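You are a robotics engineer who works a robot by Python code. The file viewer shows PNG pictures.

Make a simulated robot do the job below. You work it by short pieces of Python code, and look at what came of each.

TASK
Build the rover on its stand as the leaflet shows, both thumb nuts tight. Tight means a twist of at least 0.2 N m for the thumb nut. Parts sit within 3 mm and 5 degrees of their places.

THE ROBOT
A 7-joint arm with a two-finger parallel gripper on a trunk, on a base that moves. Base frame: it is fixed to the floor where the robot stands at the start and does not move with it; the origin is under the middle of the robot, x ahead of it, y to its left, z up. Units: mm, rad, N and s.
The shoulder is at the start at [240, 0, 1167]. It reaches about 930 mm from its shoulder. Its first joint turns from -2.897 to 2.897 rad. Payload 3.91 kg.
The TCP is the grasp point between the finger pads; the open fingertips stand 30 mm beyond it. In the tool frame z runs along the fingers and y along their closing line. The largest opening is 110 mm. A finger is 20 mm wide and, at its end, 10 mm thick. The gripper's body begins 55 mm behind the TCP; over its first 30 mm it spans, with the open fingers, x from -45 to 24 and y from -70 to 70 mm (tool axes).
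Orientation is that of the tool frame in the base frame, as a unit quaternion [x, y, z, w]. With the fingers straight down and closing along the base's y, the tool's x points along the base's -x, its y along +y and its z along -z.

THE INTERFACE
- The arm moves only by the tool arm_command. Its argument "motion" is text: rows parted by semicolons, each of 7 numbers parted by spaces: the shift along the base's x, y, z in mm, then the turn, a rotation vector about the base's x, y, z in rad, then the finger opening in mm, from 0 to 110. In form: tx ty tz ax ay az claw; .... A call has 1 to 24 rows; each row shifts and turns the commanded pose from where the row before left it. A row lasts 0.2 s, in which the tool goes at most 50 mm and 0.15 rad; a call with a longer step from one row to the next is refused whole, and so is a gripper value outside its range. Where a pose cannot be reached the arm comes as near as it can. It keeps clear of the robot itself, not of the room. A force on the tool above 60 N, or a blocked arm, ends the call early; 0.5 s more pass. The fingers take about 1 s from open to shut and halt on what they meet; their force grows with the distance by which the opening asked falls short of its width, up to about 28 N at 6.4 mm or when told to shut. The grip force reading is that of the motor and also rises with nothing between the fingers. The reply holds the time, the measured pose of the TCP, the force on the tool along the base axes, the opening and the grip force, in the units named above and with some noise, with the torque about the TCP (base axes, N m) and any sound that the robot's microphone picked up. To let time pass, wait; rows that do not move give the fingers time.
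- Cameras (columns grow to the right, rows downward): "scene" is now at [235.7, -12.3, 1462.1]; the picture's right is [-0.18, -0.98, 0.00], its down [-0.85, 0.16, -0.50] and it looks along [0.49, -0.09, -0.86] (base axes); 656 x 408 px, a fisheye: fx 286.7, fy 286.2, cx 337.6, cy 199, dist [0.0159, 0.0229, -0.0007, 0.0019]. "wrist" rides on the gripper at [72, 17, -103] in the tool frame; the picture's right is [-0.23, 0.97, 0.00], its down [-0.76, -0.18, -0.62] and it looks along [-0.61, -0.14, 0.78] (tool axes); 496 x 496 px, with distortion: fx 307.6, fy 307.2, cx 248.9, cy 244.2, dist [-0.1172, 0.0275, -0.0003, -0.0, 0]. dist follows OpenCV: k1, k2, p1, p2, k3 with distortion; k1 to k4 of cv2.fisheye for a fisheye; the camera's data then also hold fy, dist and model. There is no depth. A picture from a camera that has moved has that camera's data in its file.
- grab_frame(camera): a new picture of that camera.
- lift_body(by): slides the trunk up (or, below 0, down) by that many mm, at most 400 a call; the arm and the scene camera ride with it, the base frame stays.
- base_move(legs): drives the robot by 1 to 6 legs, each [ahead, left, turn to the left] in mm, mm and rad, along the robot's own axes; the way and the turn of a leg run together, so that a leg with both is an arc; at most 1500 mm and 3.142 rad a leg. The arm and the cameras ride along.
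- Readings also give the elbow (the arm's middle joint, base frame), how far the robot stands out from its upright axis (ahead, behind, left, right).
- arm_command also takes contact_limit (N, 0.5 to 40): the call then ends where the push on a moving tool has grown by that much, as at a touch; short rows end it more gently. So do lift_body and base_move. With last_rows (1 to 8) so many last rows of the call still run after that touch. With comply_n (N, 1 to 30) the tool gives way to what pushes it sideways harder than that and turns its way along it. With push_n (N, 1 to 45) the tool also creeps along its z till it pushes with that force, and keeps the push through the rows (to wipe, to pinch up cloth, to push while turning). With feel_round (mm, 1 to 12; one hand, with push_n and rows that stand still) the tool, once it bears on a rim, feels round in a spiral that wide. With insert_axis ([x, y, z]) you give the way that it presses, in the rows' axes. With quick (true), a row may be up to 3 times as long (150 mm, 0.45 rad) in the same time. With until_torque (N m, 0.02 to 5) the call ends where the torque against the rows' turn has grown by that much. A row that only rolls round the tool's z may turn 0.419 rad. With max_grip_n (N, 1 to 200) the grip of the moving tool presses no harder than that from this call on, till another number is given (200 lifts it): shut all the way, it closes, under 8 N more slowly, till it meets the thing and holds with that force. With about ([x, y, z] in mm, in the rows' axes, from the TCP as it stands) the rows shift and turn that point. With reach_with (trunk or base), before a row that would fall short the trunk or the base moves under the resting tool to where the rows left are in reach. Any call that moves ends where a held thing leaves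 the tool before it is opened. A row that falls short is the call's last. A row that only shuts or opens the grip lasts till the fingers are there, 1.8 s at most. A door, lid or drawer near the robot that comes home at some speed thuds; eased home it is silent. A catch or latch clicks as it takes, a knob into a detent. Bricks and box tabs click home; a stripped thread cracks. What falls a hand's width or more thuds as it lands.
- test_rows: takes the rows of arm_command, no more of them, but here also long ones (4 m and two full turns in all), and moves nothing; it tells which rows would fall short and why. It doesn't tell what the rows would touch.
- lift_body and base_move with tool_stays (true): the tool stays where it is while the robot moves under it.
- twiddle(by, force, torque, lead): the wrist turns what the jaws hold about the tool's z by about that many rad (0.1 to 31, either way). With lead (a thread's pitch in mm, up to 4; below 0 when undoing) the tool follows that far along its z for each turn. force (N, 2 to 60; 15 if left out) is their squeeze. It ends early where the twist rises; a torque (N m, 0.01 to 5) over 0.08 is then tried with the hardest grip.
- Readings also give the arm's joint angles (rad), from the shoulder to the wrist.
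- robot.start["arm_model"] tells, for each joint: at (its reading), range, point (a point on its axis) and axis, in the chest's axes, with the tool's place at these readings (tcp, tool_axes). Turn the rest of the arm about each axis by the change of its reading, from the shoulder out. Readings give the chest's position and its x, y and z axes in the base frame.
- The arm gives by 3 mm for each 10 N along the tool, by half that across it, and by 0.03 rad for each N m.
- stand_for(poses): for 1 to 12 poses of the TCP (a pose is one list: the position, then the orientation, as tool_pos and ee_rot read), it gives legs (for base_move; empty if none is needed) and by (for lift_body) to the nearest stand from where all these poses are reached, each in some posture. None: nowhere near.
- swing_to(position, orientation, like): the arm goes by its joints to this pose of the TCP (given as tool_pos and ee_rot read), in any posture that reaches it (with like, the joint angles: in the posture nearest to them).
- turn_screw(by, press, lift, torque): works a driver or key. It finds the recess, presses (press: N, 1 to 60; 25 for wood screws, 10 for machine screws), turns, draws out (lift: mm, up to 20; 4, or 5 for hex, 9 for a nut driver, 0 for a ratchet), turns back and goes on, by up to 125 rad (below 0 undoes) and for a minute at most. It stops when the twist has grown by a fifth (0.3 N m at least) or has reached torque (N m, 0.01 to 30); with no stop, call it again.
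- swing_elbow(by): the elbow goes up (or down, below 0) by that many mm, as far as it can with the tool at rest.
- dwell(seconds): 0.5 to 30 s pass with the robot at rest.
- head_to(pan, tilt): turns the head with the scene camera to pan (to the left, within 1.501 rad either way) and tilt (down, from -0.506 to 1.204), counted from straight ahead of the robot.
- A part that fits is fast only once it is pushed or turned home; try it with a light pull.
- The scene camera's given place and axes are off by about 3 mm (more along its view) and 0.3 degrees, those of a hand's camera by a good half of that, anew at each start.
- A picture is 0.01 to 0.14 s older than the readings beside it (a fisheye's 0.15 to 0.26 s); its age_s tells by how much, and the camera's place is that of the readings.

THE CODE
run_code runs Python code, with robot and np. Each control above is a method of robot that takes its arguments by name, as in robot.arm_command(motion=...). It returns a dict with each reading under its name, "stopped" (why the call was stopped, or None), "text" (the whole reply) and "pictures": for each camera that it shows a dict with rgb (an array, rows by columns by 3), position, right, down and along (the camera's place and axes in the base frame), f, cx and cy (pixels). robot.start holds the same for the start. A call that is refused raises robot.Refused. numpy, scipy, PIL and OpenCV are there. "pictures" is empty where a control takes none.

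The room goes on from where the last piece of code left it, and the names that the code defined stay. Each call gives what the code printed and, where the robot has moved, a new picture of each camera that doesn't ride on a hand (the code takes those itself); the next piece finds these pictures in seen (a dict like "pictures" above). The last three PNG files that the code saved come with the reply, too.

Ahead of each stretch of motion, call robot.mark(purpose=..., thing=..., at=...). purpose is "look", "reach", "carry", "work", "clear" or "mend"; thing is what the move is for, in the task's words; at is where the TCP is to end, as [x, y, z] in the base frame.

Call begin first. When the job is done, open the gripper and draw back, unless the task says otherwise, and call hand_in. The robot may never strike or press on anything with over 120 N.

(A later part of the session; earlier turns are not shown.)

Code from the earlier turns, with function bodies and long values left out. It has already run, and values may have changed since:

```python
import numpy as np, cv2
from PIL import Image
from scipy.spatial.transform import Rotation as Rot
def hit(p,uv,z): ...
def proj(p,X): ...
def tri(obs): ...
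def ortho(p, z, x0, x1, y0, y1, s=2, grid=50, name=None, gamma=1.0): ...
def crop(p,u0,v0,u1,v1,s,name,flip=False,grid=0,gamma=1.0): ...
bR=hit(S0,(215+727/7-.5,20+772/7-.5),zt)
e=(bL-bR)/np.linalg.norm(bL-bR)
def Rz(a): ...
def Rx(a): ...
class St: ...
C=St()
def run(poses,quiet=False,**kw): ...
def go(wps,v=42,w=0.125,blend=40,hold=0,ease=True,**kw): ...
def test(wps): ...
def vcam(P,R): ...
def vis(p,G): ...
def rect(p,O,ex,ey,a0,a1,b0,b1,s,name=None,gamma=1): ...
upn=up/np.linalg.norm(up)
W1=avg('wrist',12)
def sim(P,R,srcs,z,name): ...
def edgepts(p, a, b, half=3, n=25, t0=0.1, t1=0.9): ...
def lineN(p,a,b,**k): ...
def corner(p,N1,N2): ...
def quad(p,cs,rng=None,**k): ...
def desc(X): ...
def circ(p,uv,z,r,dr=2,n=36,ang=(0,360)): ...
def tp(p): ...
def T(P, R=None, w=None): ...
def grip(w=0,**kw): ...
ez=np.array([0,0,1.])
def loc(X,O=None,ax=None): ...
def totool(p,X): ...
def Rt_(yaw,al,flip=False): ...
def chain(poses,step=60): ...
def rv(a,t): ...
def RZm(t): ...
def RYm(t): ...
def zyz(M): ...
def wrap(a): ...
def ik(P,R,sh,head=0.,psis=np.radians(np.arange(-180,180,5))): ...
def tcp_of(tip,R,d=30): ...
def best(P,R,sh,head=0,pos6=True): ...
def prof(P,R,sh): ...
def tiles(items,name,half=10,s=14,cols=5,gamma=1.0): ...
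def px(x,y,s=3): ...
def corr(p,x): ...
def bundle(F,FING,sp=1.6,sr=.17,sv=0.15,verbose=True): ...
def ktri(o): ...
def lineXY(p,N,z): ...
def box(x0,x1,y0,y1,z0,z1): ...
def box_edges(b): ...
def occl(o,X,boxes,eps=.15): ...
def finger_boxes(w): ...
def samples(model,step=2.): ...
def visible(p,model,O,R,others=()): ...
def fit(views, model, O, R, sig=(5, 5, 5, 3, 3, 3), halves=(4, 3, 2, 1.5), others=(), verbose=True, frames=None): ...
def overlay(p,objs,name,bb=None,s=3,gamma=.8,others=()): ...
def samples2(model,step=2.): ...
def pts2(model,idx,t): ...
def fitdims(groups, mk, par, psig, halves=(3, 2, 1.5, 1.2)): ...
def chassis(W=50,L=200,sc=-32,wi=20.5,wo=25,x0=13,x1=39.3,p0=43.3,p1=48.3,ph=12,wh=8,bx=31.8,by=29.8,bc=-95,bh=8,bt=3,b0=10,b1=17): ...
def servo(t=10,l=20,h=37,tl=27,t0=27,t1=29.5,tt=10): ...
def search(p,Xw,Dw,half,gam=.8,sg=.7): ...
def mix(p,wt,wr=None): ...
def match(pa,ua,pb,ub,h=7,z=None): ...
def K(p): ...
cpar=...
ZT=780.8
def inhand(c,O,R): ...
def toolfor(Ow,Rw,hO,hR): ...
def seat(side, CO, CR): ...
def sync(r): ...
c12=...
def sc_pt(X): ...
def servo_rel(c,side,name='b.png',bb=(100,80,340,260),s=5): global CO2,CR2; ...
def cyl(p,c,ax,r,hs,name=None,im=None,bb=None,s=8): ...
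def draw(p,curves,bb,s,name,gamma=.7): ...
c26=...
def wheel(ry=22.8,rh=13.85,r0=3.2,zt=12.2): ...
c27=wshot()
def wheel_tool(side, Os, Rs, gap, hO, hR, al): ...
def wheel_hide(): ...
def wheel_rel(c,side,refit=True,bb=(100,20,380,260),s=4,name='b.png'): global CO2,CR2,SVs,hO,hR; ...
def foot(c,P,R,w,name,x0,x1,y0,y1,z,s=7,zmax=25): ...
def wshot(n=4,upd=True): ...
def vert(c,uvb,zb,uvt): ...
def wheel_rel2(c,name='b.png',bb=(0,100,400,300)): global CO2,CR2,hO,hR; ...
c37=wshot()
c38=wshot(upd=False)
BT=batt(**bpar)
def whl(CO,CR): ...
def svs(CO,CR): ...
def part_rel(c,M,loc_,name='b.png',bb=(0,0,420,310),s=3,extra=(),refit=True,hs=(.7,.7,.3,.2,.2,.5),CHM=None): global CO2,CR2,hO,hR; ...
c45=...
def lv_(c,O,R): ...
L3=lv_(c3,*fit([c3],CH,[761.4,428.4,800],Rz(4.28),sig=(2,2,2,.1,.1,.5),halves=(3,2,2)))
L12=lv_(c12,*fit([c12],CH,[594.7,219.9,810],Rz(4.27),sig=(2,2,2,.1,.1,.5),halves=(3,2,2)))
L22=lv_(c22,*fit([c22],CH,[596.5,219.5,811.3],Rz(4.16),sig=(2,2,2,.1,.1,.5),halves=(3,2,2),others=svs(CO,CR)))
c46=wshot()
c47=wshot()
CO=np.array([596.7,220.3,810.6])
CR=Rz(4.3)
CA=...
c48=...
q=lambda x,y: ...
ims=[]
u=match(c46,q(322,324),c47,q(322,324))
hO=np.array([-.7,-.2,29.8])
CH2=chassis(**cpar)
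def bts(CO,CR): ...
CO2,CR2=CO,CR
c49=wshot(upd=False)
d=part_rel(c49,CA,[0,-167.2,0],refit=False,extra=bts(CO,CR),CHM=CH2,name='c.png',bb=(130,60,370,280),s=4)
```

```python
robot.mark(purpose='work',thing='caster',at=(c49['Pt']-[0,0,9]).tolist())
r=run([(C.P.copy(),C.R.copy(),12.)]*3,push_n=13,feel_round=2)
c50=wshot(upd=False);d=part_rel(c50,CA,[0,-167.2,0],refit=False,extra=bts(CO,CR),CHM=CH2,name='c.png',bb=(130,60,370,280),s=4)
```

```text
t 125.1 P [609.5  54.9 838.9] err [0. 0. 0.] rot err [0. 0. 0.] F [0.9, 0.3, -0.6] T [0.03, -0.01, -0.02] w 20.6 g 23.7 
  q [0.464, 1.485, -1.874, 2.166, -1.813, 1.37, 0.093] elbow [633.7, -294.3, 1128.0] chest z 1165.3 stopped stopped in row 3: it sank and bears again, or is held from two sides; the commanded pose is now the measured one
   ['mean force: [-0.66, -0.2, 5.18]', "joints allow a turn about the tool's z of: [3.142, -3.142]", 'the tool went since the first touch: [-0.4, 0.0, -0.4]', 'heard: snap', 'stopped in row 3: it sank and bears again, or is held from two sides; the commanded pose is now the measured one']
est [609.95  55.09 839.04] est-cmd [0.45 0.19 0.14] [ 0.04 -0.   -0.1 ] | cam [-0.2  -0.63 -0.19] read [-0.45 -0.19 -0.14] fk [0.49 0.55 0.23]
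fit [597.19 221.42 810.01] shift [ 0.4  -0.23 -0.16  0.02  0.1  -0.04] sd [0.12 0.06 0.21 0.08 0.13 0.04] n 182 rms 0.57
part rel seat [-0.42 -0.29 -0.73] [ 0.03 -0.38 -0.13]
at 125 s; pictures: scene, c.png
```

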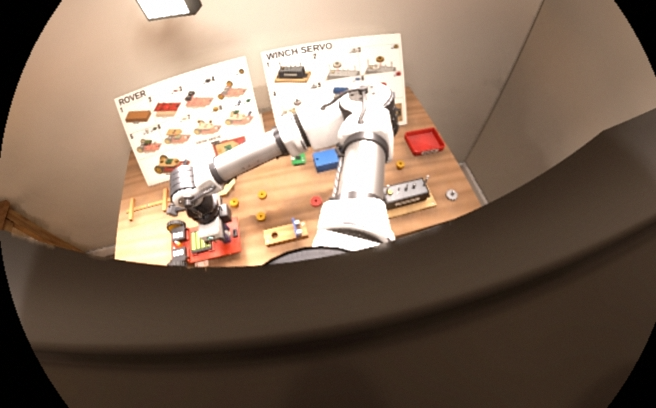

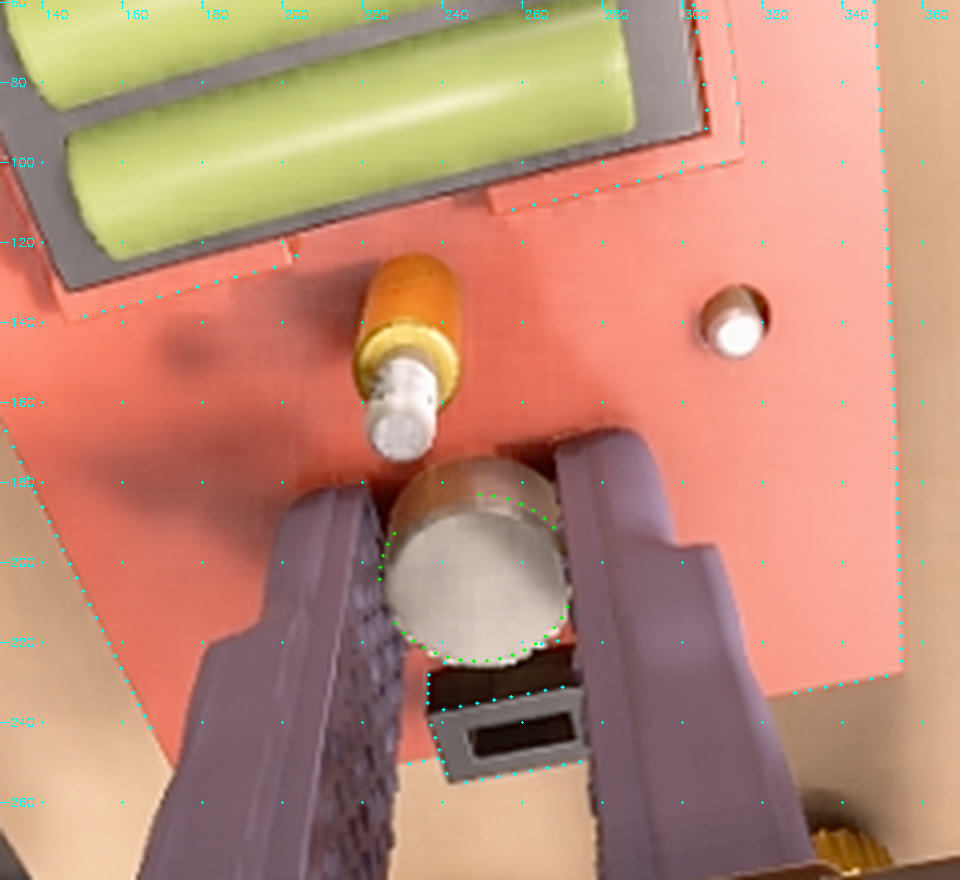

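```python
P0=C.P.copy();hov=np.array([784,112,892.]);Rd=Rt_(-85.7,0)
robot.mark(purpose='clear',thing='caster',at=(P0+[0,0,55]).tolist())
r=run([(P0,C.R.copy(),32.),(P0,C.R.copy(),32.)])
if r['width']>27:
    robot.mark(purpose='reach',thing='deck',at=[785,105,822])
    r=go([(P0+[0,0,58],None,36),(hov,Rd,100)],blend=18,hold=1)
    c51=wshot();crop(c51,0,0,496,330,3,'w.png',grid=20)
    ortho(c51,799.5,720,850,20,190,s=8,grid=10,name='o.png',gamma=1.2)
```

```text
t 126.0 P [609.6  54.9 838.7] err [ 0.1  0.  -0.2] rot err [ 0.08 -0.08 -0.08] F [-0.4, -0.9, 1.5] T [0.0, -0.06, 0.01] w 31.7 g 0.5 
  q [0.464, 1.485, -1.876, 2.168, -1.815, 1.37, 0.094] elbow [633.7, -294.3, 1128.0] chest z 1165.5 stopped None
   ['mean force: [-0.1, -0.23, 2.19]', "joints allow a turn about the tool's z of: [3.142, -3.142]"]
t 128.0 P [784.1 111.  892.2] err [ 0.1 -1.   0.2] rot err [ 0.07  0.25 -0.  ] F [0.2, -0.1, -0.3] T [0.03, -0.02, -0.01] w 100.3 g 0.1 
  q [0.251, 1.543, -1.716, 1.553, -1.593, 1.424, -0.34] elbow [656.8, -224.2, 1152.6] chest z 1165.5 stopped None
   ["joints allow a turn about the tool's z of: [3.316, -2.618]"]
est [784.58 112.08 891.94] est-cmd [ 0.58  0.08 -0.06] [ 0.11  0.2  -0.02] | cam [-0.5  -0.28 -0.86] read [-0.48 -1.08  0.26] fk [0.72 0.87 0.36]
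at 128 s; pictures: scene, w.png, o.png
```

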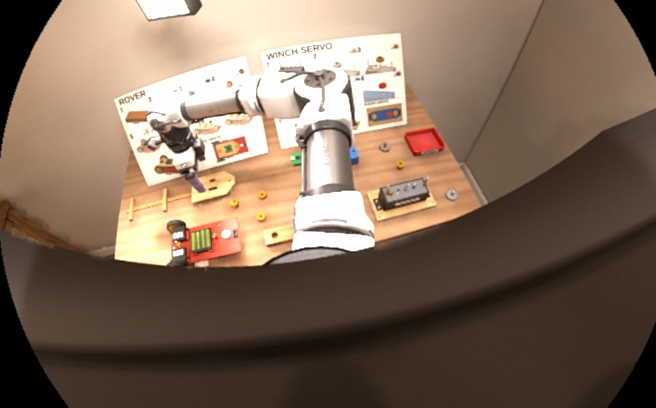

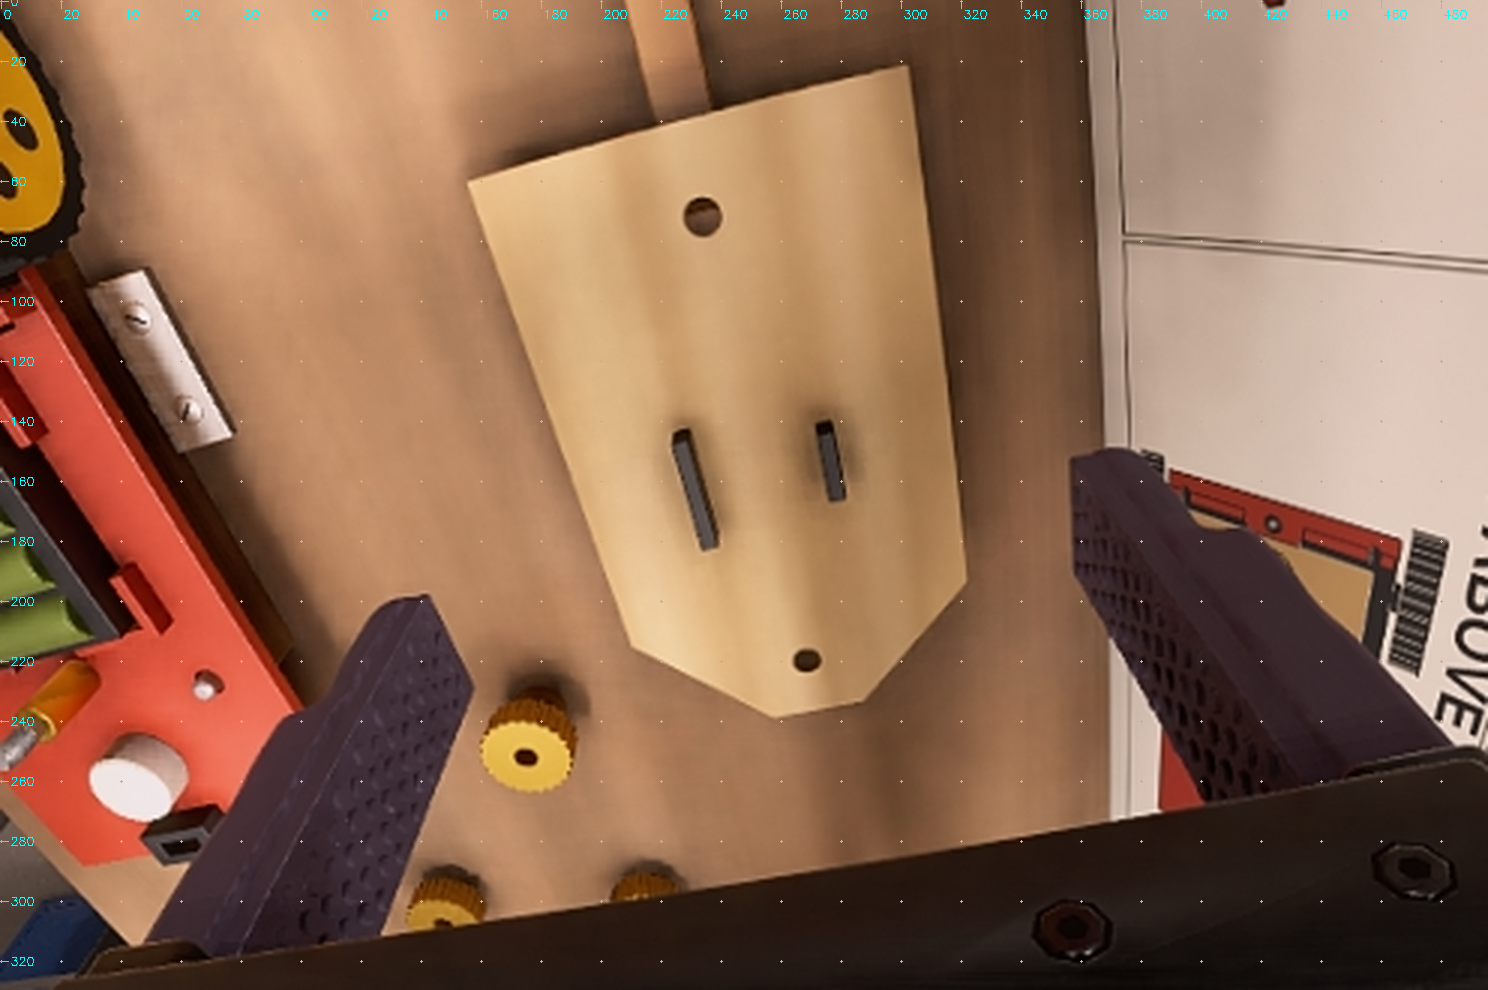

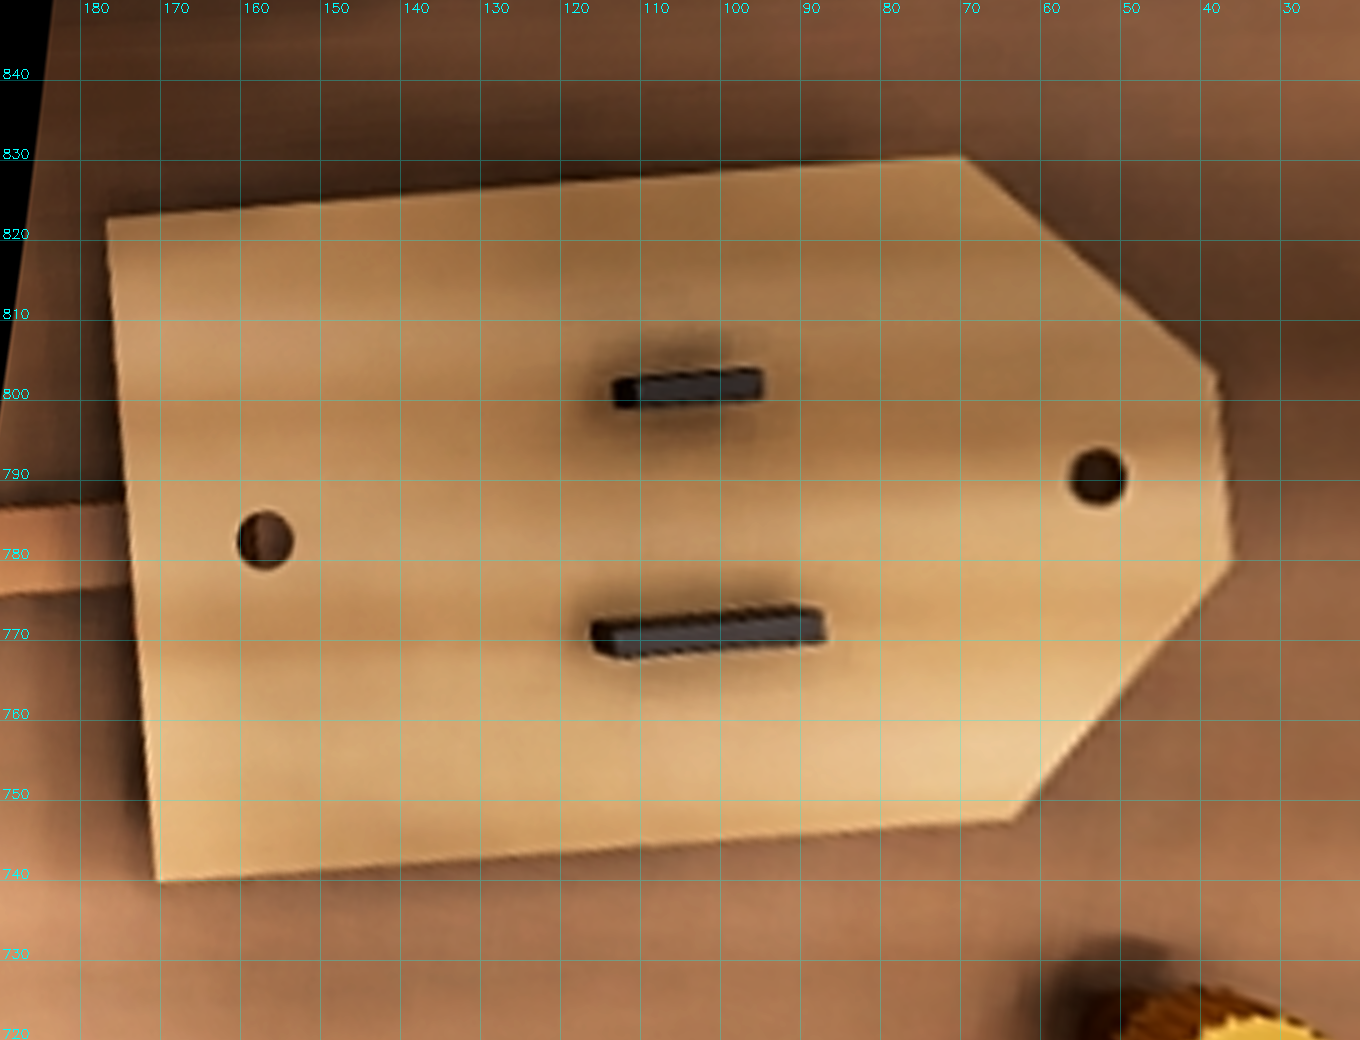

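```python
def with_segs(m,segs,step=2.):
    X,D=samples(m) if (m['boxes'] or m.get('circles')) else (np.zeros((0,3)),np.zeros((0,3)))
    for a,b in segs:
        a,b=np.array(a,float),np.array(b,float);L=np.linalg.norm(b-a);n=int((L-2)/step);t=(1+(np.arange(n)+.5)*(L-2)/n)/L
        X=np.vstack([X,a+t[:,None]*(b-a)]);D=np.vstack([D,np.tile((b-a)/L,(n,1))])
    m['S']=(X,D);return m
h1=circ(c51,px(702,216),798.6,3.6,dr=1.5);h2=circ(c51,px(807,660),798.6,3.6,dr=1.5);print(h1,h2,np.linalg.norm(h1[0]-h2[0]))
dyaw=np.degrees(np.arctan2(*(h1[0]-h2[0])[1::-1]))-90;DO,DR=h1[0],Rz(dyaw);print(dyaw)
cs=(hit(c51,[px(468,183),px(908,66),px(966,580),px(862,701),px(776,717),px(632,647)],798.6)-DO)@DR;print(cs)
print((hit(c51,[px(673,442),px(703,551),px(818,432),px(846,499)],804.6)-DO)@DR)
W_=41.9;pl=[(-W_,17,0),(W_,17,0),(W_,-90.6,0),(12,-120.5,0),(-12,-120.5,0),(-W_,-90.6,0)]
DK=with_segs(dict(boxes=[],circles=[((0,0,0),(0,0,1),3.65),((0,-104.9,0),(0,0,1),3.65)],hide=[box(-W_,W_,-90.6,17,-3,-.01),box(-27,27,-105,-90,-3,-.01),box(-12,12,-120.5,-90,-3,-.01)]),[(pl[i],pl[(i+1)%6]) for i in range(6)])
DO,DR=fit([c51],DK,DO,DR,sig=(2,2,1,.05,.05,1),halves=(3,2,2))
Rd=Rt_(np.degrees(Rot.from_matrix(DR).as_rotvec()[2])-90,0);gd=tcp_of(DO+DR@[0,-50,-7.5],Rd,29.3);print(gd)
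r=go([T(gd,Rd,96)],v=22,hold=1)
c52=wshot();O,R=fit([c52],DK,DO,DR,sig=(2,2,1,.05,.05,1),halves=(4,3,2,2))
dd=(c52['Pt']+c52['Rt'][:,2]*29.3-O)@R;print('tip rel deck',dd)
if abs(dd[0])<3 and -11<dd[2]<-4:
    Pc=C.P+R@[-dd[0],0,0];Rc=C.R.copy()
    r=run([(Pc,Rc,90.),(Pc,Rc,74.),(Pc,Rc,74.),(Pc,Rc,74.)])
    c53=wshot();O,R=fit([c53],DK,O,R,sig=(2,2,1,.3,.3,1),halves=(4,3,2,2));hO,hR=inhand(c53,O,R);print(hO)
    overlay(c53,[(DK,O,R)],'a.png')
```

```text
(array([782.4 , 156.78, 798.6 ]), np.float64(7.21)) (array([790.36,  52.13, 798.6 ]), np.float64(6.99)) 104.9493064773507
4.350067536569341
[[ -41.51   16.63    0.  ]
 [  41.92   16.59    0.  ]
 [  41.55  -90.55    0.  ]
 [  11.72 -120.7     0.  ]
 [ -11.31 -120.85    0.  ]
 [ -41.92  -91.16    0.  ]]
[[-16.49 -40.21   6.  ]
 [-16.78 -66.41   6.  ]
 [ 13.6  -44.89   6.  ]
 [ 16.8  -61.09   6.  ]]
fit [782.45 156.76 798.55] shift [ 0.05 -0.02 -0.05 -0.06 -0.01 -0.06] sd [0.04 0.04 0.12 0.05 0.05 0.05] n 223 rms 0.31
[786.19 106.89 820.4 ]
t 129.6 P [782.7 105.9 819.9] err [-2.91 -0.91 -0.57] rot err [ 0.12 -0.12 -0.01] F [-1.1, 0.3, -0.5] T [-0.02, 0.01, 0.0] w 96.4 g 0.0 
  q [0.246, 1.438, -1.796, 1.511, -1.698, 1.339, -0.351] elbow [652.6, -222.0, 1108.6] chest z 1165.9 stopped None
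   ["joints allow a turn about the tool's z of: [3.84, -2.618]"]
est [784.27 106.62 819.22] est-cmd [-1.34 -0.19 -1.25] [ 0.1  -0.07 -0.01] | cam [ 0.01  0.17 -0.51] read [-1.57 -0.72  0.68] fk [ 0.72  0.31 -0.34]
fit [782.   157.2  798.58] shift [-0.45  0.44  0.03 -0.04 -0.01 -0.03] sd [0.03 0.03 0.07 0.04 0.05 0.04] n 177 rms 0.44
tip rel deck [ -1.35 -50.61  -8.75]
t 130.7 P [787.  106.7 818.5] err [ 0.04 -0.21 -1.97] rot err [ 0.12 -0.12 -0.01] F [-1.6, -0.9, -0.2] T [0.01, 0.0, 0.0] w 83.0 g 24.1 
  q [0.243, 1.438, -1.794, 1.501, -1.696, 1.339, -0.358] elbow [655.0, -217.8, 1110.3] chest z 1165.9 stopped None
   ['mean force: [0.03, 0.07, -0.38]', "joints allow a turn about the tool's z of: [3.84, -2.618]"]
est [787.32 107.12 819.18] est-cmd [ 0.35  0.21 -1.29] [ 0.1  -0.07 -0.02] | cam [-0.22  0.28  0.11] read [-0.32 -0.42 -0.68] fk [0.4  0.12 0.12]
fit [783.92 157.2  798.46] shift [ 1.92 -0.   -0.12 -0.12 -0.03 -0.01] sd [0.04 0.02 0.1  0.09 0.17 0.04] n 165 rms 0.42
[50.2   0.26 20.7 ]
at 131 s; pictures: scene, a.png
```

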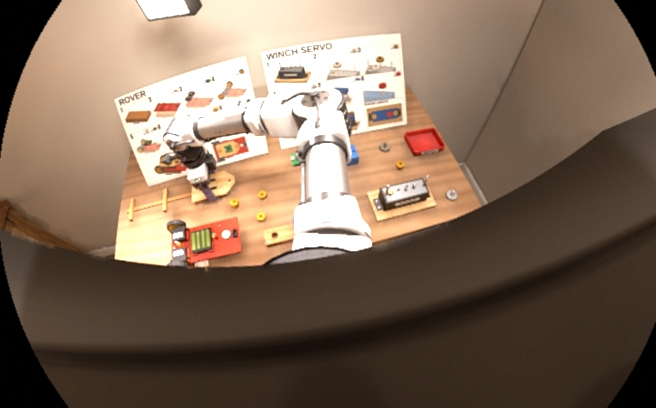

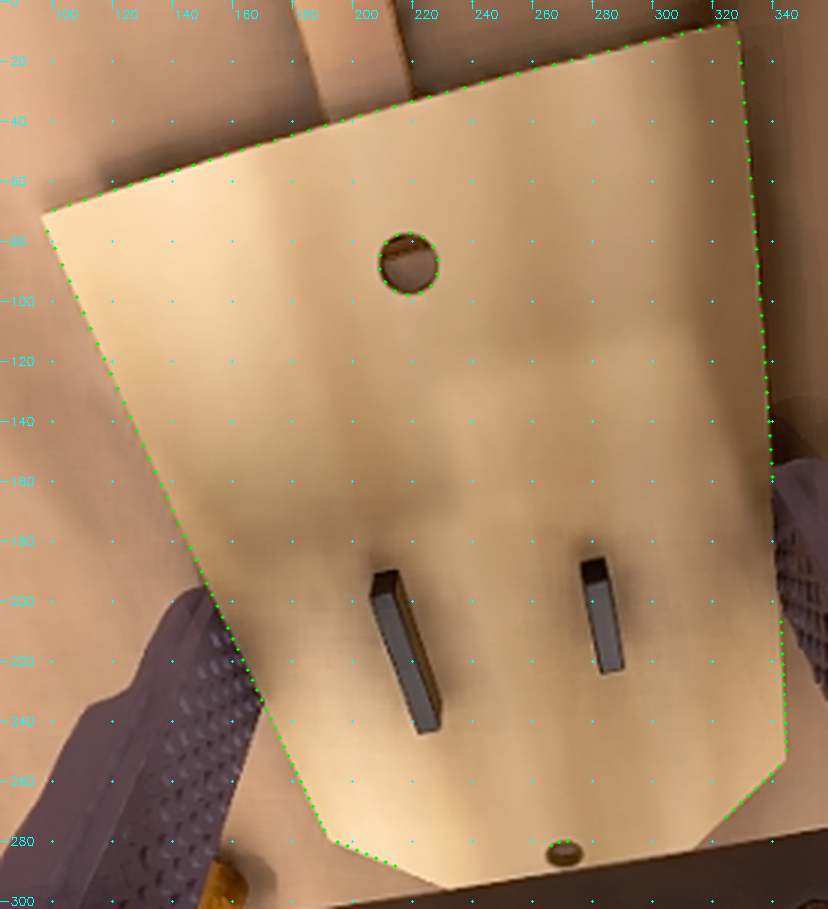

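```python
def hz(L,xy,uv):
    zs=np.arange(0,60,.1);u=proj(L,np.c_[np.full(len(zs),xy[0]),np.full(len(zs),xy[1]),zs]);e_=np.linalg.norm(u-uv,axis=1);i=np.argmin(e_);return round(zs[i],1),round(e_[i],2)
print(hz(L12,(0,-32.6),px(717,393)),hz(L12,(0,-32.6),px(712,333)),hz(L12,(0,-137.5),px(236,502)),hz(L12,(0,-137.5),px(237,445)))
L50=lv_(c50,CO2,CR2);L48=lv_(c48,*fit([c48],CH2,CO,CR,sig=(2,2,1,.1,.1,.3),halves=(3,2,2),others=bts(CO,CR)))
o50=(130+401/4-.4,60+430/4-.4)
print(tri([(L50,o50),(L48,px(706,431)),(L12,px(236,502)),(L22,(213/4-.4,689/4-.4))]))
print(tri([(L12,px(717,393)),(L22,(939/4-.4,499/4-.4)),(L3,(223.5,68.3))]))
CO=np.array([596.8,221.0,810.2]);CR=Rz(4.35)
Pp,Rp=toolfor(CO+CR@[0,-32.6,41+3],CR,hO,hR);print(Pp)
robot.mark(purpose='carry',thing='deck',at=(Pp-[0,0,18]).tolist())
r=go([(C.P+[-4,0,80],None),T(Pp+[10,0,26],Rp),T(Pp+[0,0,5.5],Rp)],v=32,blend=22,hold=2)
c54=wshot();CO2,CR2=CO,CR
d=part_rel(c54,DK,[0,-32.6,44],extra=bts(CO,CR),CHM=CH2)
```

```text
(np.float64(34.2), np.float64(0.08)) (np.float64(20.0), np.float64(1.4)) (np.float64(34.4), np.float64(1.24)) (np.float64(20.4), np.float64(0.78))
fit [596.59 221.   810.07] shift [-0.11  0.7  -0.53  0.01  0.06  0.1 ] sd [0.12 0.06 0.2  0.08 0.09 0.05] n 225 rms 0.59
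(array([   0.09, -136.92,   34.61]), [0.14, 0.18, 0.25, 0.11])
(array([ -0.08, -32.6 ,  34.38]), [0.12, 0.31, 0.28])
[602.77 138.34 874.72]
t 133.4 P [603.  135.5 883. ] err [ 0.58 -2.63  1.49] rot err [-0.1  -0.17 -0.11] F [0.2, 0.4, 0.1] T [0.0, -0.05, 0.0] w 83.0 g 23.6 
  q [0.236, 1.531, -1.758, 2.047, -1.698, 1.426, 0.178] elbow [659.3, -216.6, 1145.4] chest z 1165.1 stopped None
   ['mean force: [0.1, 0.52, -0.34]', "joints allow a turn about the tool's z of: [2.967, -3.142]"]
est [603.59 135.69 882.1 ] est-cmd [ 1.17 -2.44  0.59] [-0.11 -0.13 -0.07] | cam [ 0.87  0.53 -0.59] read [-0.59 -0.19  0.9 ] fk [ 0.04 -0.67 -0.09]
fit [600.17 185.85 861.58] shift [0.02 0.07 0.2  0.03 0.02 0.04] sd [0.04 0.03 0.1  0.08 0.15 0.04] n 165 rms 0.58
fit [596.39 220.74 811.21] shift [-0.41 -0.26  1.01  0.11  0.05  0.  ] sd [0.17 0.09 0.56 0.19 0.19 0.1 ] n 52 rms 0.78
part rel seat [ 1.09 -2.38  6.44] [-0.29 -0.08 -0.01]
at 133 s; pictures: scene, b.png
```

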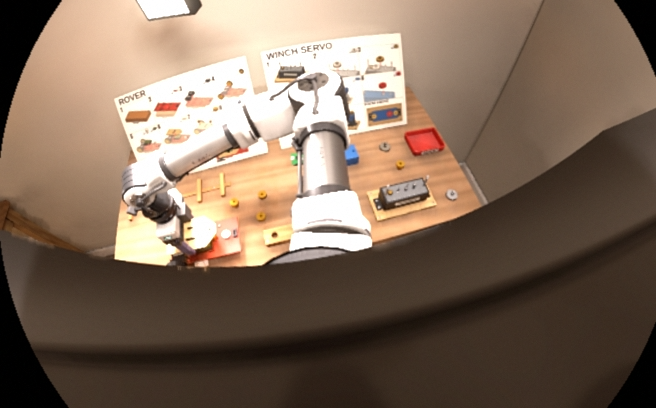

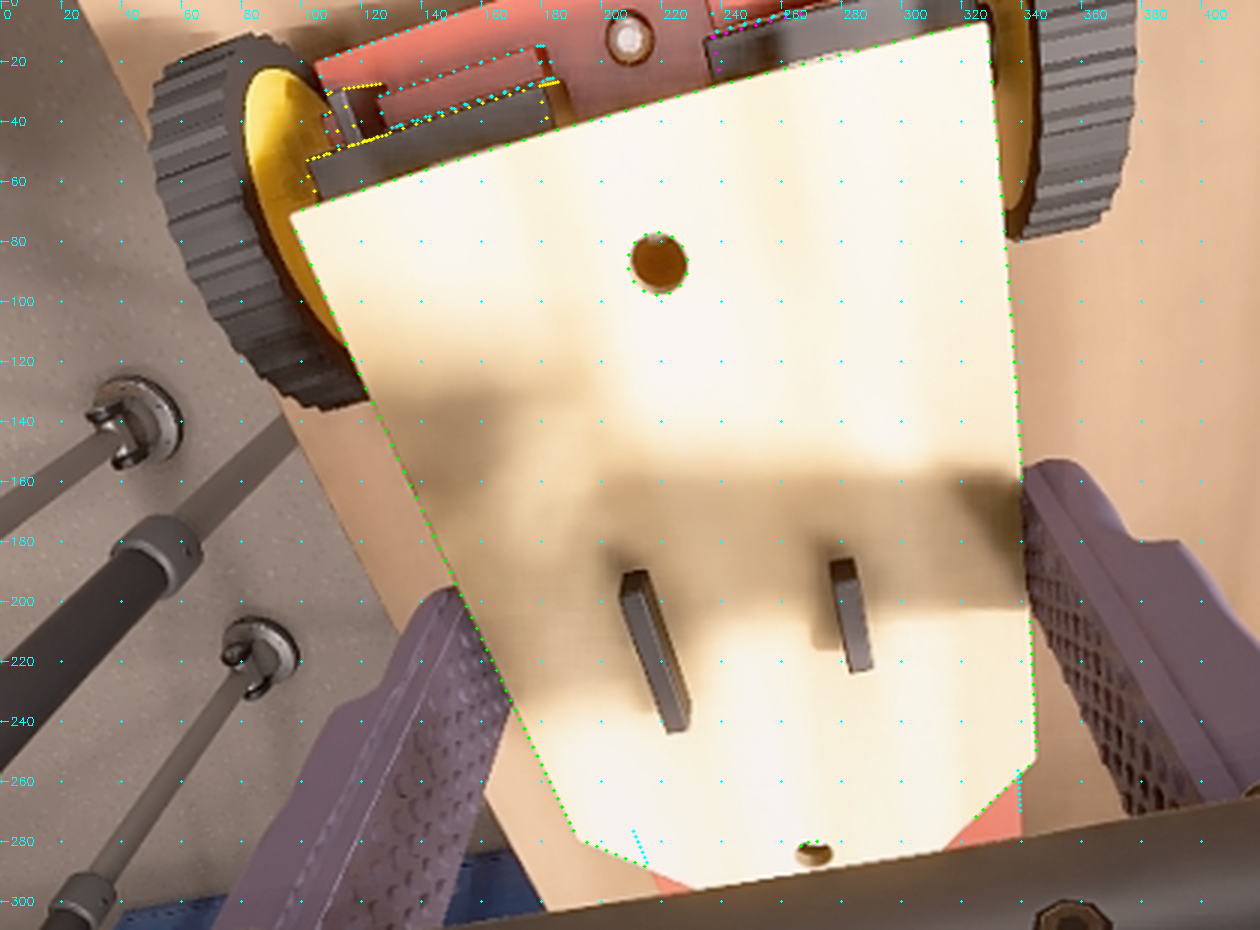

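```python
r=go([(C.P+CR2@[-1.0,2.5,-11],Rx(.2)@C.R)],v=5,ease=False,hold=2)
c55=wshot();d=part_rel(c55,DK,[0,-32.4,37.5],extra=bts(CO,CR),CHM=CH2,refit=False)
print(proj(c55,CO2+CR2@[0,-32.6,34.5]));crop(c55,195,62,245,112,12,'a.png',grid=5)
```

```text
t 134.5 P [600.8 139.4 870.5] err [-0.42 -1.17 -0.02] rot err [ 0.27 -0.23 -0.11] F [1.0, -0.2, -0.7] T [0.0, -0.01, -0.02] w 83.0 g 23.8 
  q [0.225, 1.515, -1.777, 2.039, -1.723, 1.407, 0.185] elbow [655.8, -211.6, 1136.0] chest z 1165.2 stopped None
   ['mean force: [-0.24, 0.17, -0.78]', "joints allow a turn about the tool's z of: [2.967, -3.142]"]
est [601.49 139.67 870.61] est-cmd [ 0.27 -0.9   0.09] [ 0.19 -0.16 -0.1 ] | cam [ 1.01  0.05 -1.  ] read [-0.69 -0.27 -0.11] fk [-0.15 -0.03  0.71]
fit [596.68 220.46 813.51] shift [ 0.29 -0.27  2.3   0.02 -0.09 -0.47] sd [0.09 0.04 0.34 0.15 0.19 0.05] n 124 rms 0.96
part rel seat [-0.6   1.99 -0.42] [ 0.19 -0.03  0.43]
[222.4   91.85]
at 135 s; pictures: scene, b.png, a.png
```

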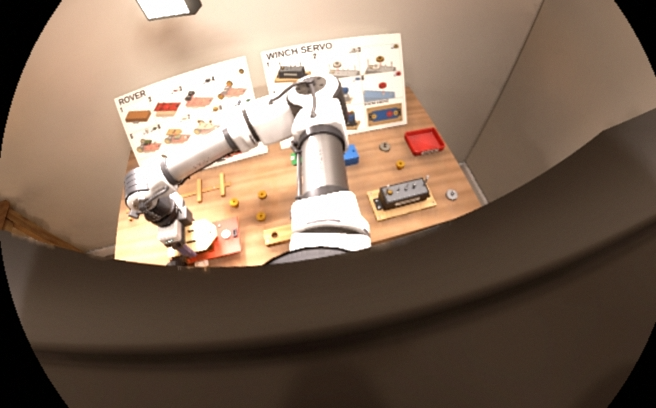

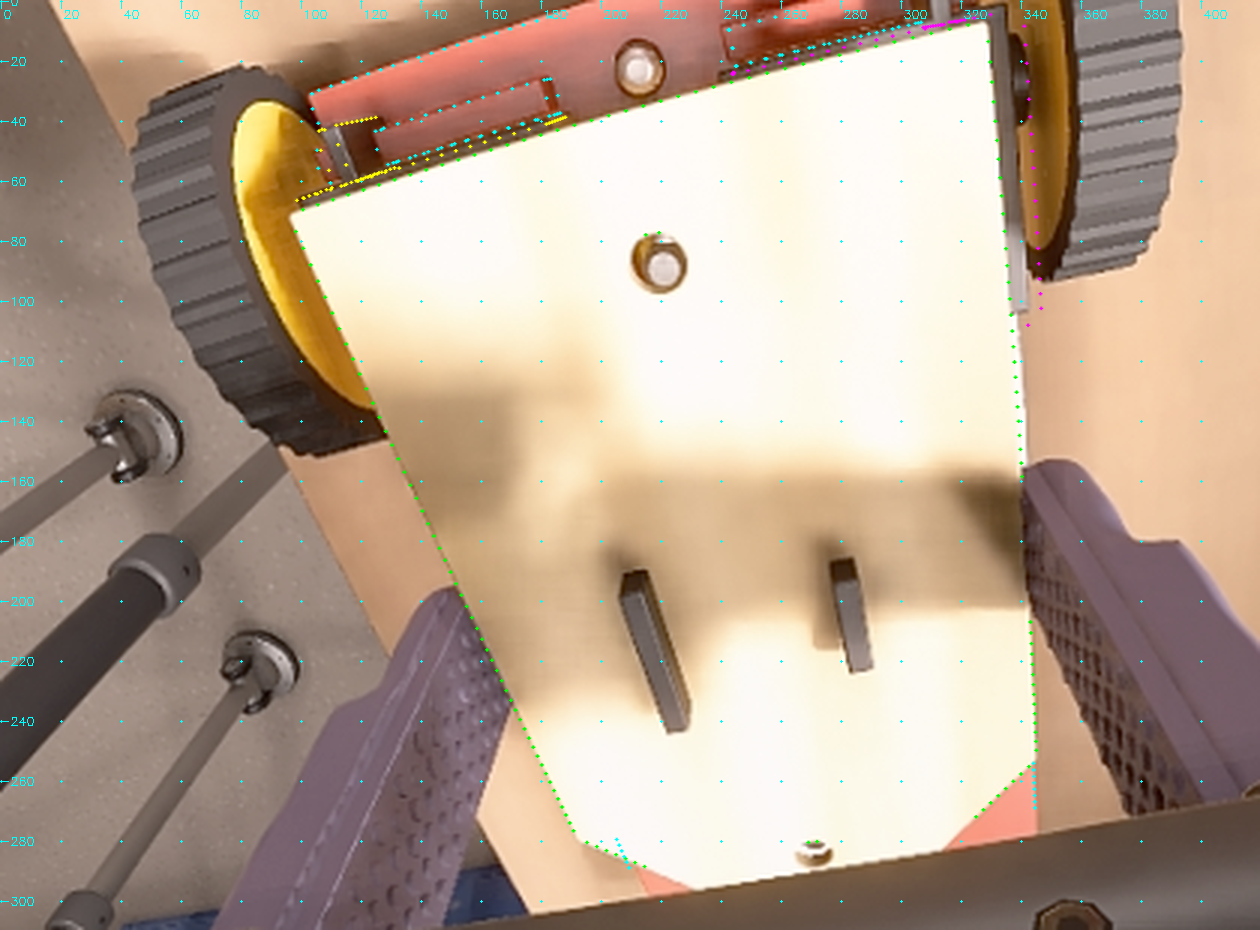

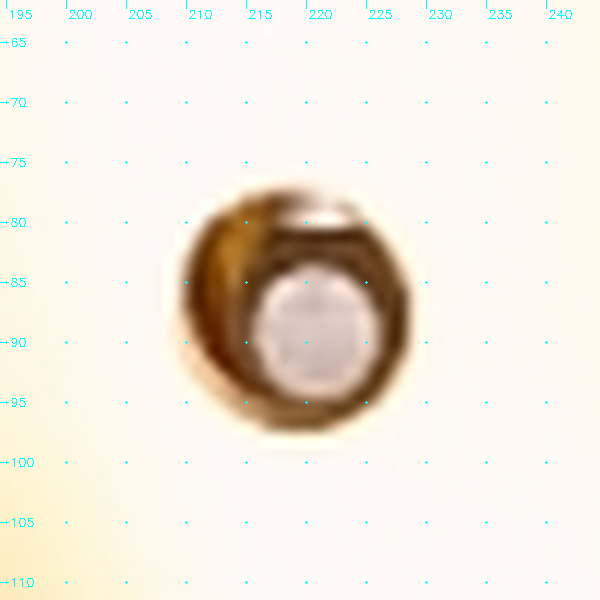

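```python
Ow,Rw=c55['Pt']+c55['Rt']@hO,c55['Rt']@hR
st=hit(c55,(220.9,89.2),810.4+34.5);d=(Ow-st)@CR;print(st,Ow,d,np.degrees(Rot.from_matrix(Rw).as_rotvec()))
mv=CR@[-d[0]*.85,(-d[1]+.25)*.8,0]
r=go([(C.P+mv+[0,0,-1],None),(C.P+mv+[0,0,-19],None)],v=2.4,blend=0,ease=False,contact_limit=6)
c56=wshot(upd=False);Ow,Rw=fit([c56],DK,c56['Pt']+c56['Rt']@hO,c56['Rt']@hR,sig=(1,1,1,1,1,1),halves=(3,2,2));print('deck top over chassis',Ow[2]-810.4,np.degrees(Rot.from_matrix(Rw).as_rotvec()))
crop(c56,20,0,420,310,3,'b.png',grid=20)
```

```text
[598.17 188.38 844.9 ] [598.11 190.01 850.53] [0.07 1.63 5.63] [ 0.31 -0.08  4.31]
t 137.1 P [601.1 138.4 855.3] err [0. 0. 0.] rot err [0. 0. 0.] F [-0.4, 0.6, 1.0] T [-0.03, -0.03, 0.07] w 83.0 g 24.2 
  q [0.225, 1.497, -1.808, 2.032, -1.752, 1.388, 0.185] elbow [656.0, -214.1, 1129.6] chest z 1165.1 stopped stopped in row 9: the force on the tool changed by as much as was asked; the commanded pose now lies on the row's line, as far along as the tool got
   ["joints allow a turn about the tool's z of: [2.967, -3.142]", "stopped in row 9: the force on the tool changed by as much as was asked; the commanded pose now lies on the row's line, as far along as the tool got"]
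est [600.86 138.07 854.98] est-cmd [-0.24 -0.33 -0.32] [-0.01  0.04  0.05] | cam [-0.08 -0.01 -1.43] read [0.24 0.33 0.32] fk [-0.15 -0.26  0.63]
fit [597.5  188.37 834.43] shift [ 0.05  0.   -0.38 -0.42  0.18 -0.01] sd [0.06 0.02 0.11 0.1  0.23 0.04] n 162 rms 0.49
deck top over chassis 24.031595277771316 [-0.2   0.08  4.35]
at 137 s; pictures: scene, b.png
```

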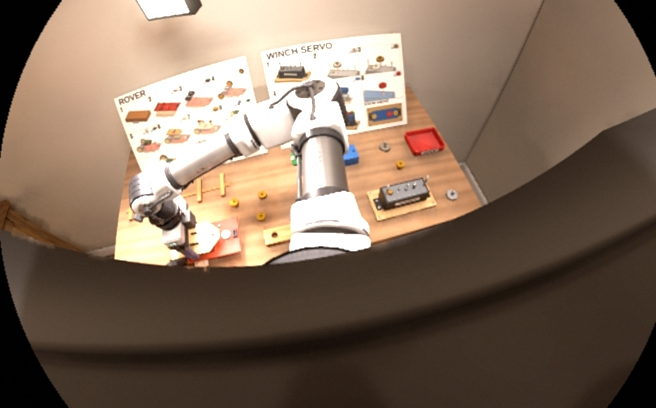

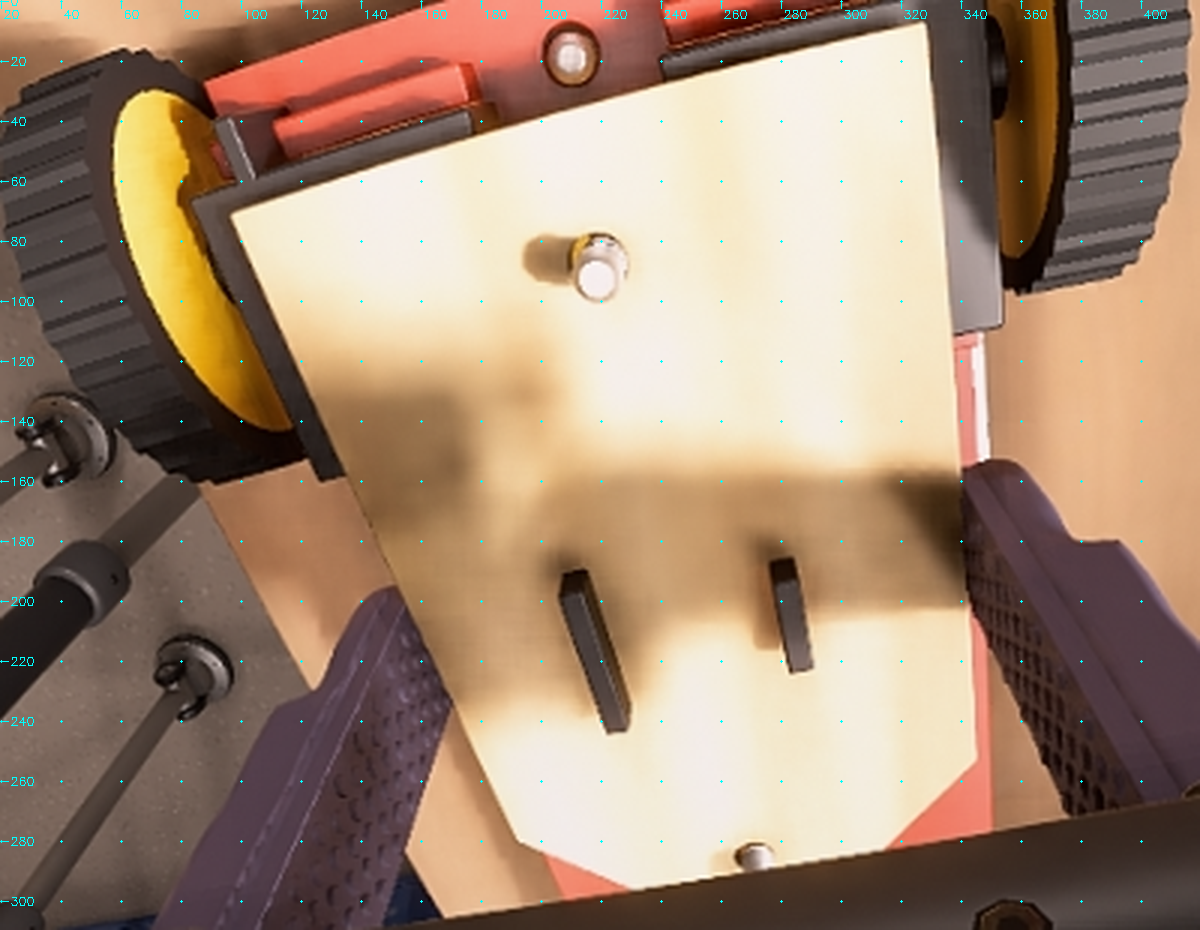

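```python
DKO,DKR=Ow,Rw
nB=tri([(c45,px(1314,212)),(c26,px(525,44)),(c27,(130+186/5-.4,100+65/5-.4)),(c12,((304+.5)/9-.5,150+(455+.5)/9-.5))]);print('far nut',nB)
nA=tri([(c45,px(988,213)),(c51,px(440,924)),(c48,px(997,791))]);print('near nut',nA)
for X,c in ((nA[0],c45),(nB[0],c45)): print(circ(c,[X[0],X[1],nB[0][2]],nB[0][2],12.3,dr=1.5),circ(c,[X[0],X[1],nB[0][2]],nB[0][2],3,dr=1.2))
nA=circ(c45,px(988,213),nB[0][2],3,dr=1.2)[0];nB=nB[0]
ims=[]
for c,X in ((c12,nB),(c37,nA),(c51,nA),(c38,nA)):
    u=np.round(proj(c,X-[0,0,6])).astype(int);bb=(max(0,u[0]-22),u[1]-22,max(0,u[0]-22)+44,u[1]+22);draw(c,cyl(c,X,ez,[12.5,12.5,7],[0,-10,ZT-X[2]]),bb,9,'a.png');ims.append(np.array(Image.open('a.png')))
Image.fromarray(np.hstack(ims)).save('a.png')
rect(W1,bR,-e,upn,-220,-100,125,182,11,'leafB.png',gamma=1.0);
```

```text
far nut (array([724.46, -45.11, 795.53]), [1.78, 0.61, 0.6, 0.74])
near nut (array([658.4 , -36.12, 795.75]), [0.52, 0.38, 0.8])
(array([658.14, -36.65, 795.53]), np.float64(24.16)) (array([658.2 , -36.63, 795.53]), np.float64(6.55))
(array([725.8 , -43.99, 795.53]), np.float64(24.21)) (array([725.73, -44.04, 795.53]), np.float64(6.38))
at 137 s; pictures: a.png, leafB.png
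```

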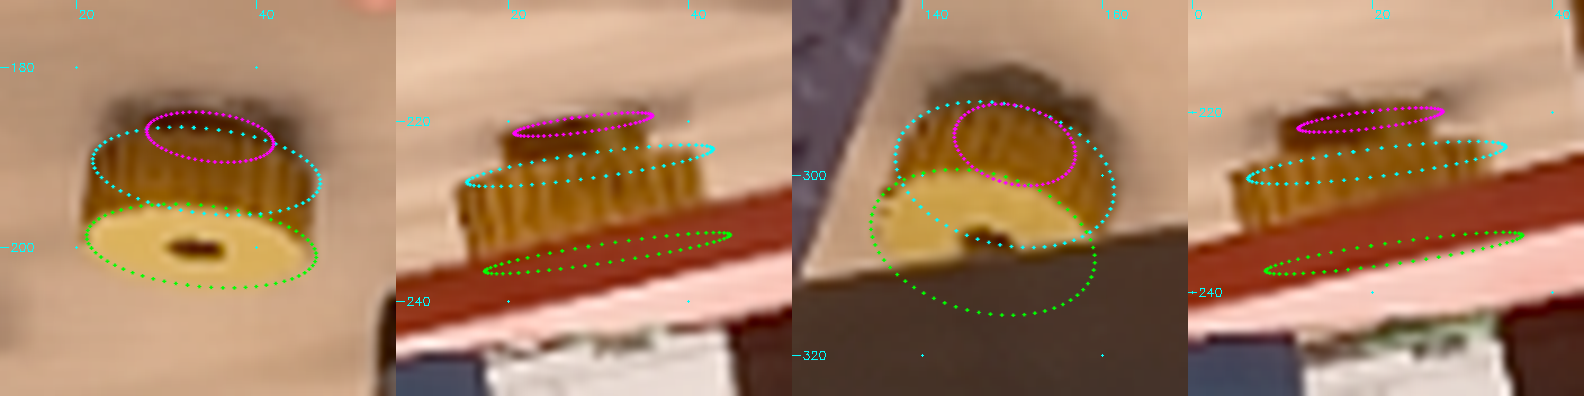

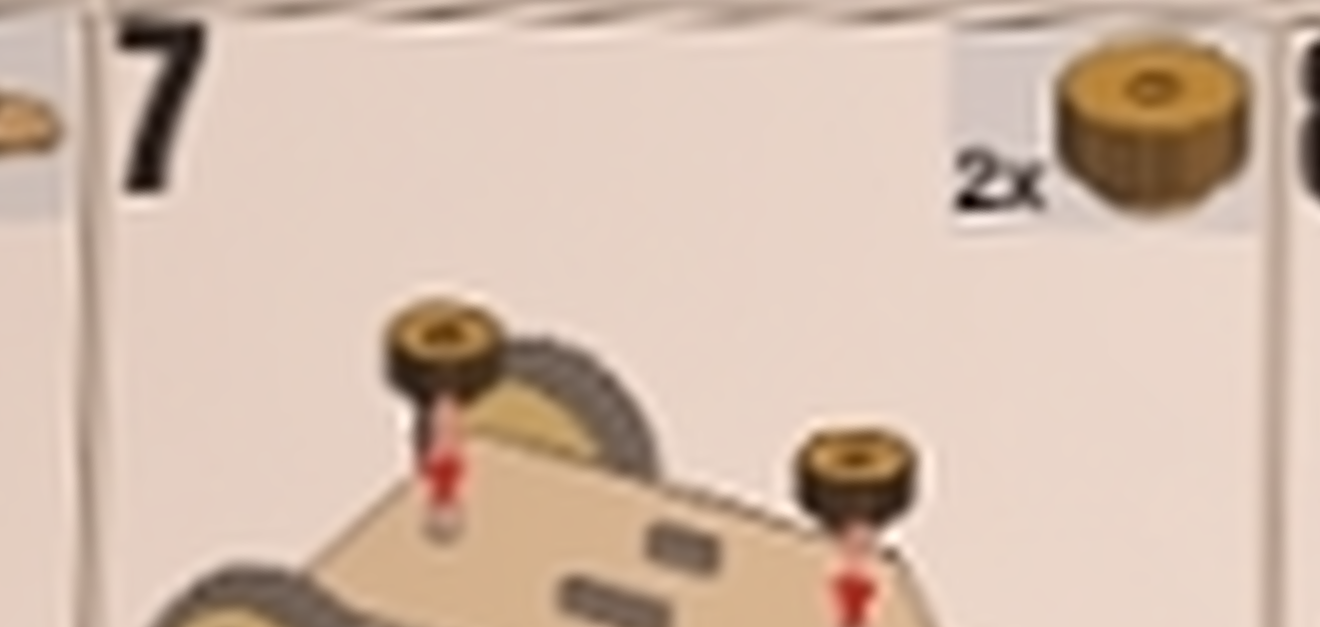

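```python
P0=C.P.copy();Rn_=Rt_(-86,0);hov=np.array([658.2,-36.6,848.])
robot.mark(purpose='clear',thing='deck',at=(P0+[0,0,40]).tolist())
r=run([(P0,C.R.copy(),94.),(P0,C.R.copy(),94.)])
if r['width']>89:
    robot.mark(purpose='reach',thing='first thumb nut',at=[658.2,-36.6,815])
    r=go([(P0+[0,0,42],None,94),(hov+[-3,15,42],Rn_,44),(hov,Rn_,36)],blend=22,hold=1)
    c57=wshot()
    NT=dict(boxes=[],circles=[((0,0,14.8),(0,0,1),12.1),((0,0,14.8),(0,0,1),3.25)],hide=[box(-11,11,-5,5,4,14.7),box(-5,5,-11,11,4,14.7),box(-8.5,8.5,-8.5,8.5,4,14.7)])
    NO,NR=fit([c57],NT,[658.2,-36.6,ZT],np.eye(3),sig=(3,3,.3,.01,.01,.01),halves=(5,3,2))
    overlay(c57,[(NT,NO,NR)],'a.png',bb=(100,30,400,280),s=4)
```

```text
t 138.0 P [601.1 138.3 855.3] err [ 0.  -0.1  0. ] rot err [0. 0. 0.] F [0.2, -0.1, -0.1] T [0.03, 0.01, 0.03] w 93.8 g 0.1 
  q [0.225, 1.497, -1.808, 2.032, -1.752, 1.388, 0.185] elbow [657.4, -215.3, 1129.8] chest z 1165.1 stopped None
   ['mean force: [0.32, 0.11, 0.02]', "joints allow a turn about the tool's z of: [2.967, -3.142]"]
t 140.5 P [659.3 -34.3 847.2] err [ 1.1  2.3 -0.8] rot err [-0.25  0.07 -0.11] F [0.2, 0.0, 0.3] T [0.01, -0.03, 0.0] w 41.1 g 0.1 
  q [0.714, 1.571, -1.866, 2.175, -1.74, 1.333, -0.157] elbow [596.9, -377.5, 1143.5] chest z 1154.8 stopped None
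   ["joints allow a turn about the tool's z of: [3.316, -2.793]"]
est [659.32 -34.38 847.68] est-cmd [ 1.12  2.22 -0.32] [-0.17  0.1  -0.13] | cam [0.68 0.27 0.56] read [-0.02  0.08 -0.48] fk [-0.2   0.2  -0.11]
fit [657.49 -36.86 780.82] shift [-0.71 -0.26  0.02 -0.    0.    0.  ] sd [0.06 0.14 0.27 0.01 0.01 0.01] n 62 rms 0.46
at 141 s; pictures: scene, a.png
```

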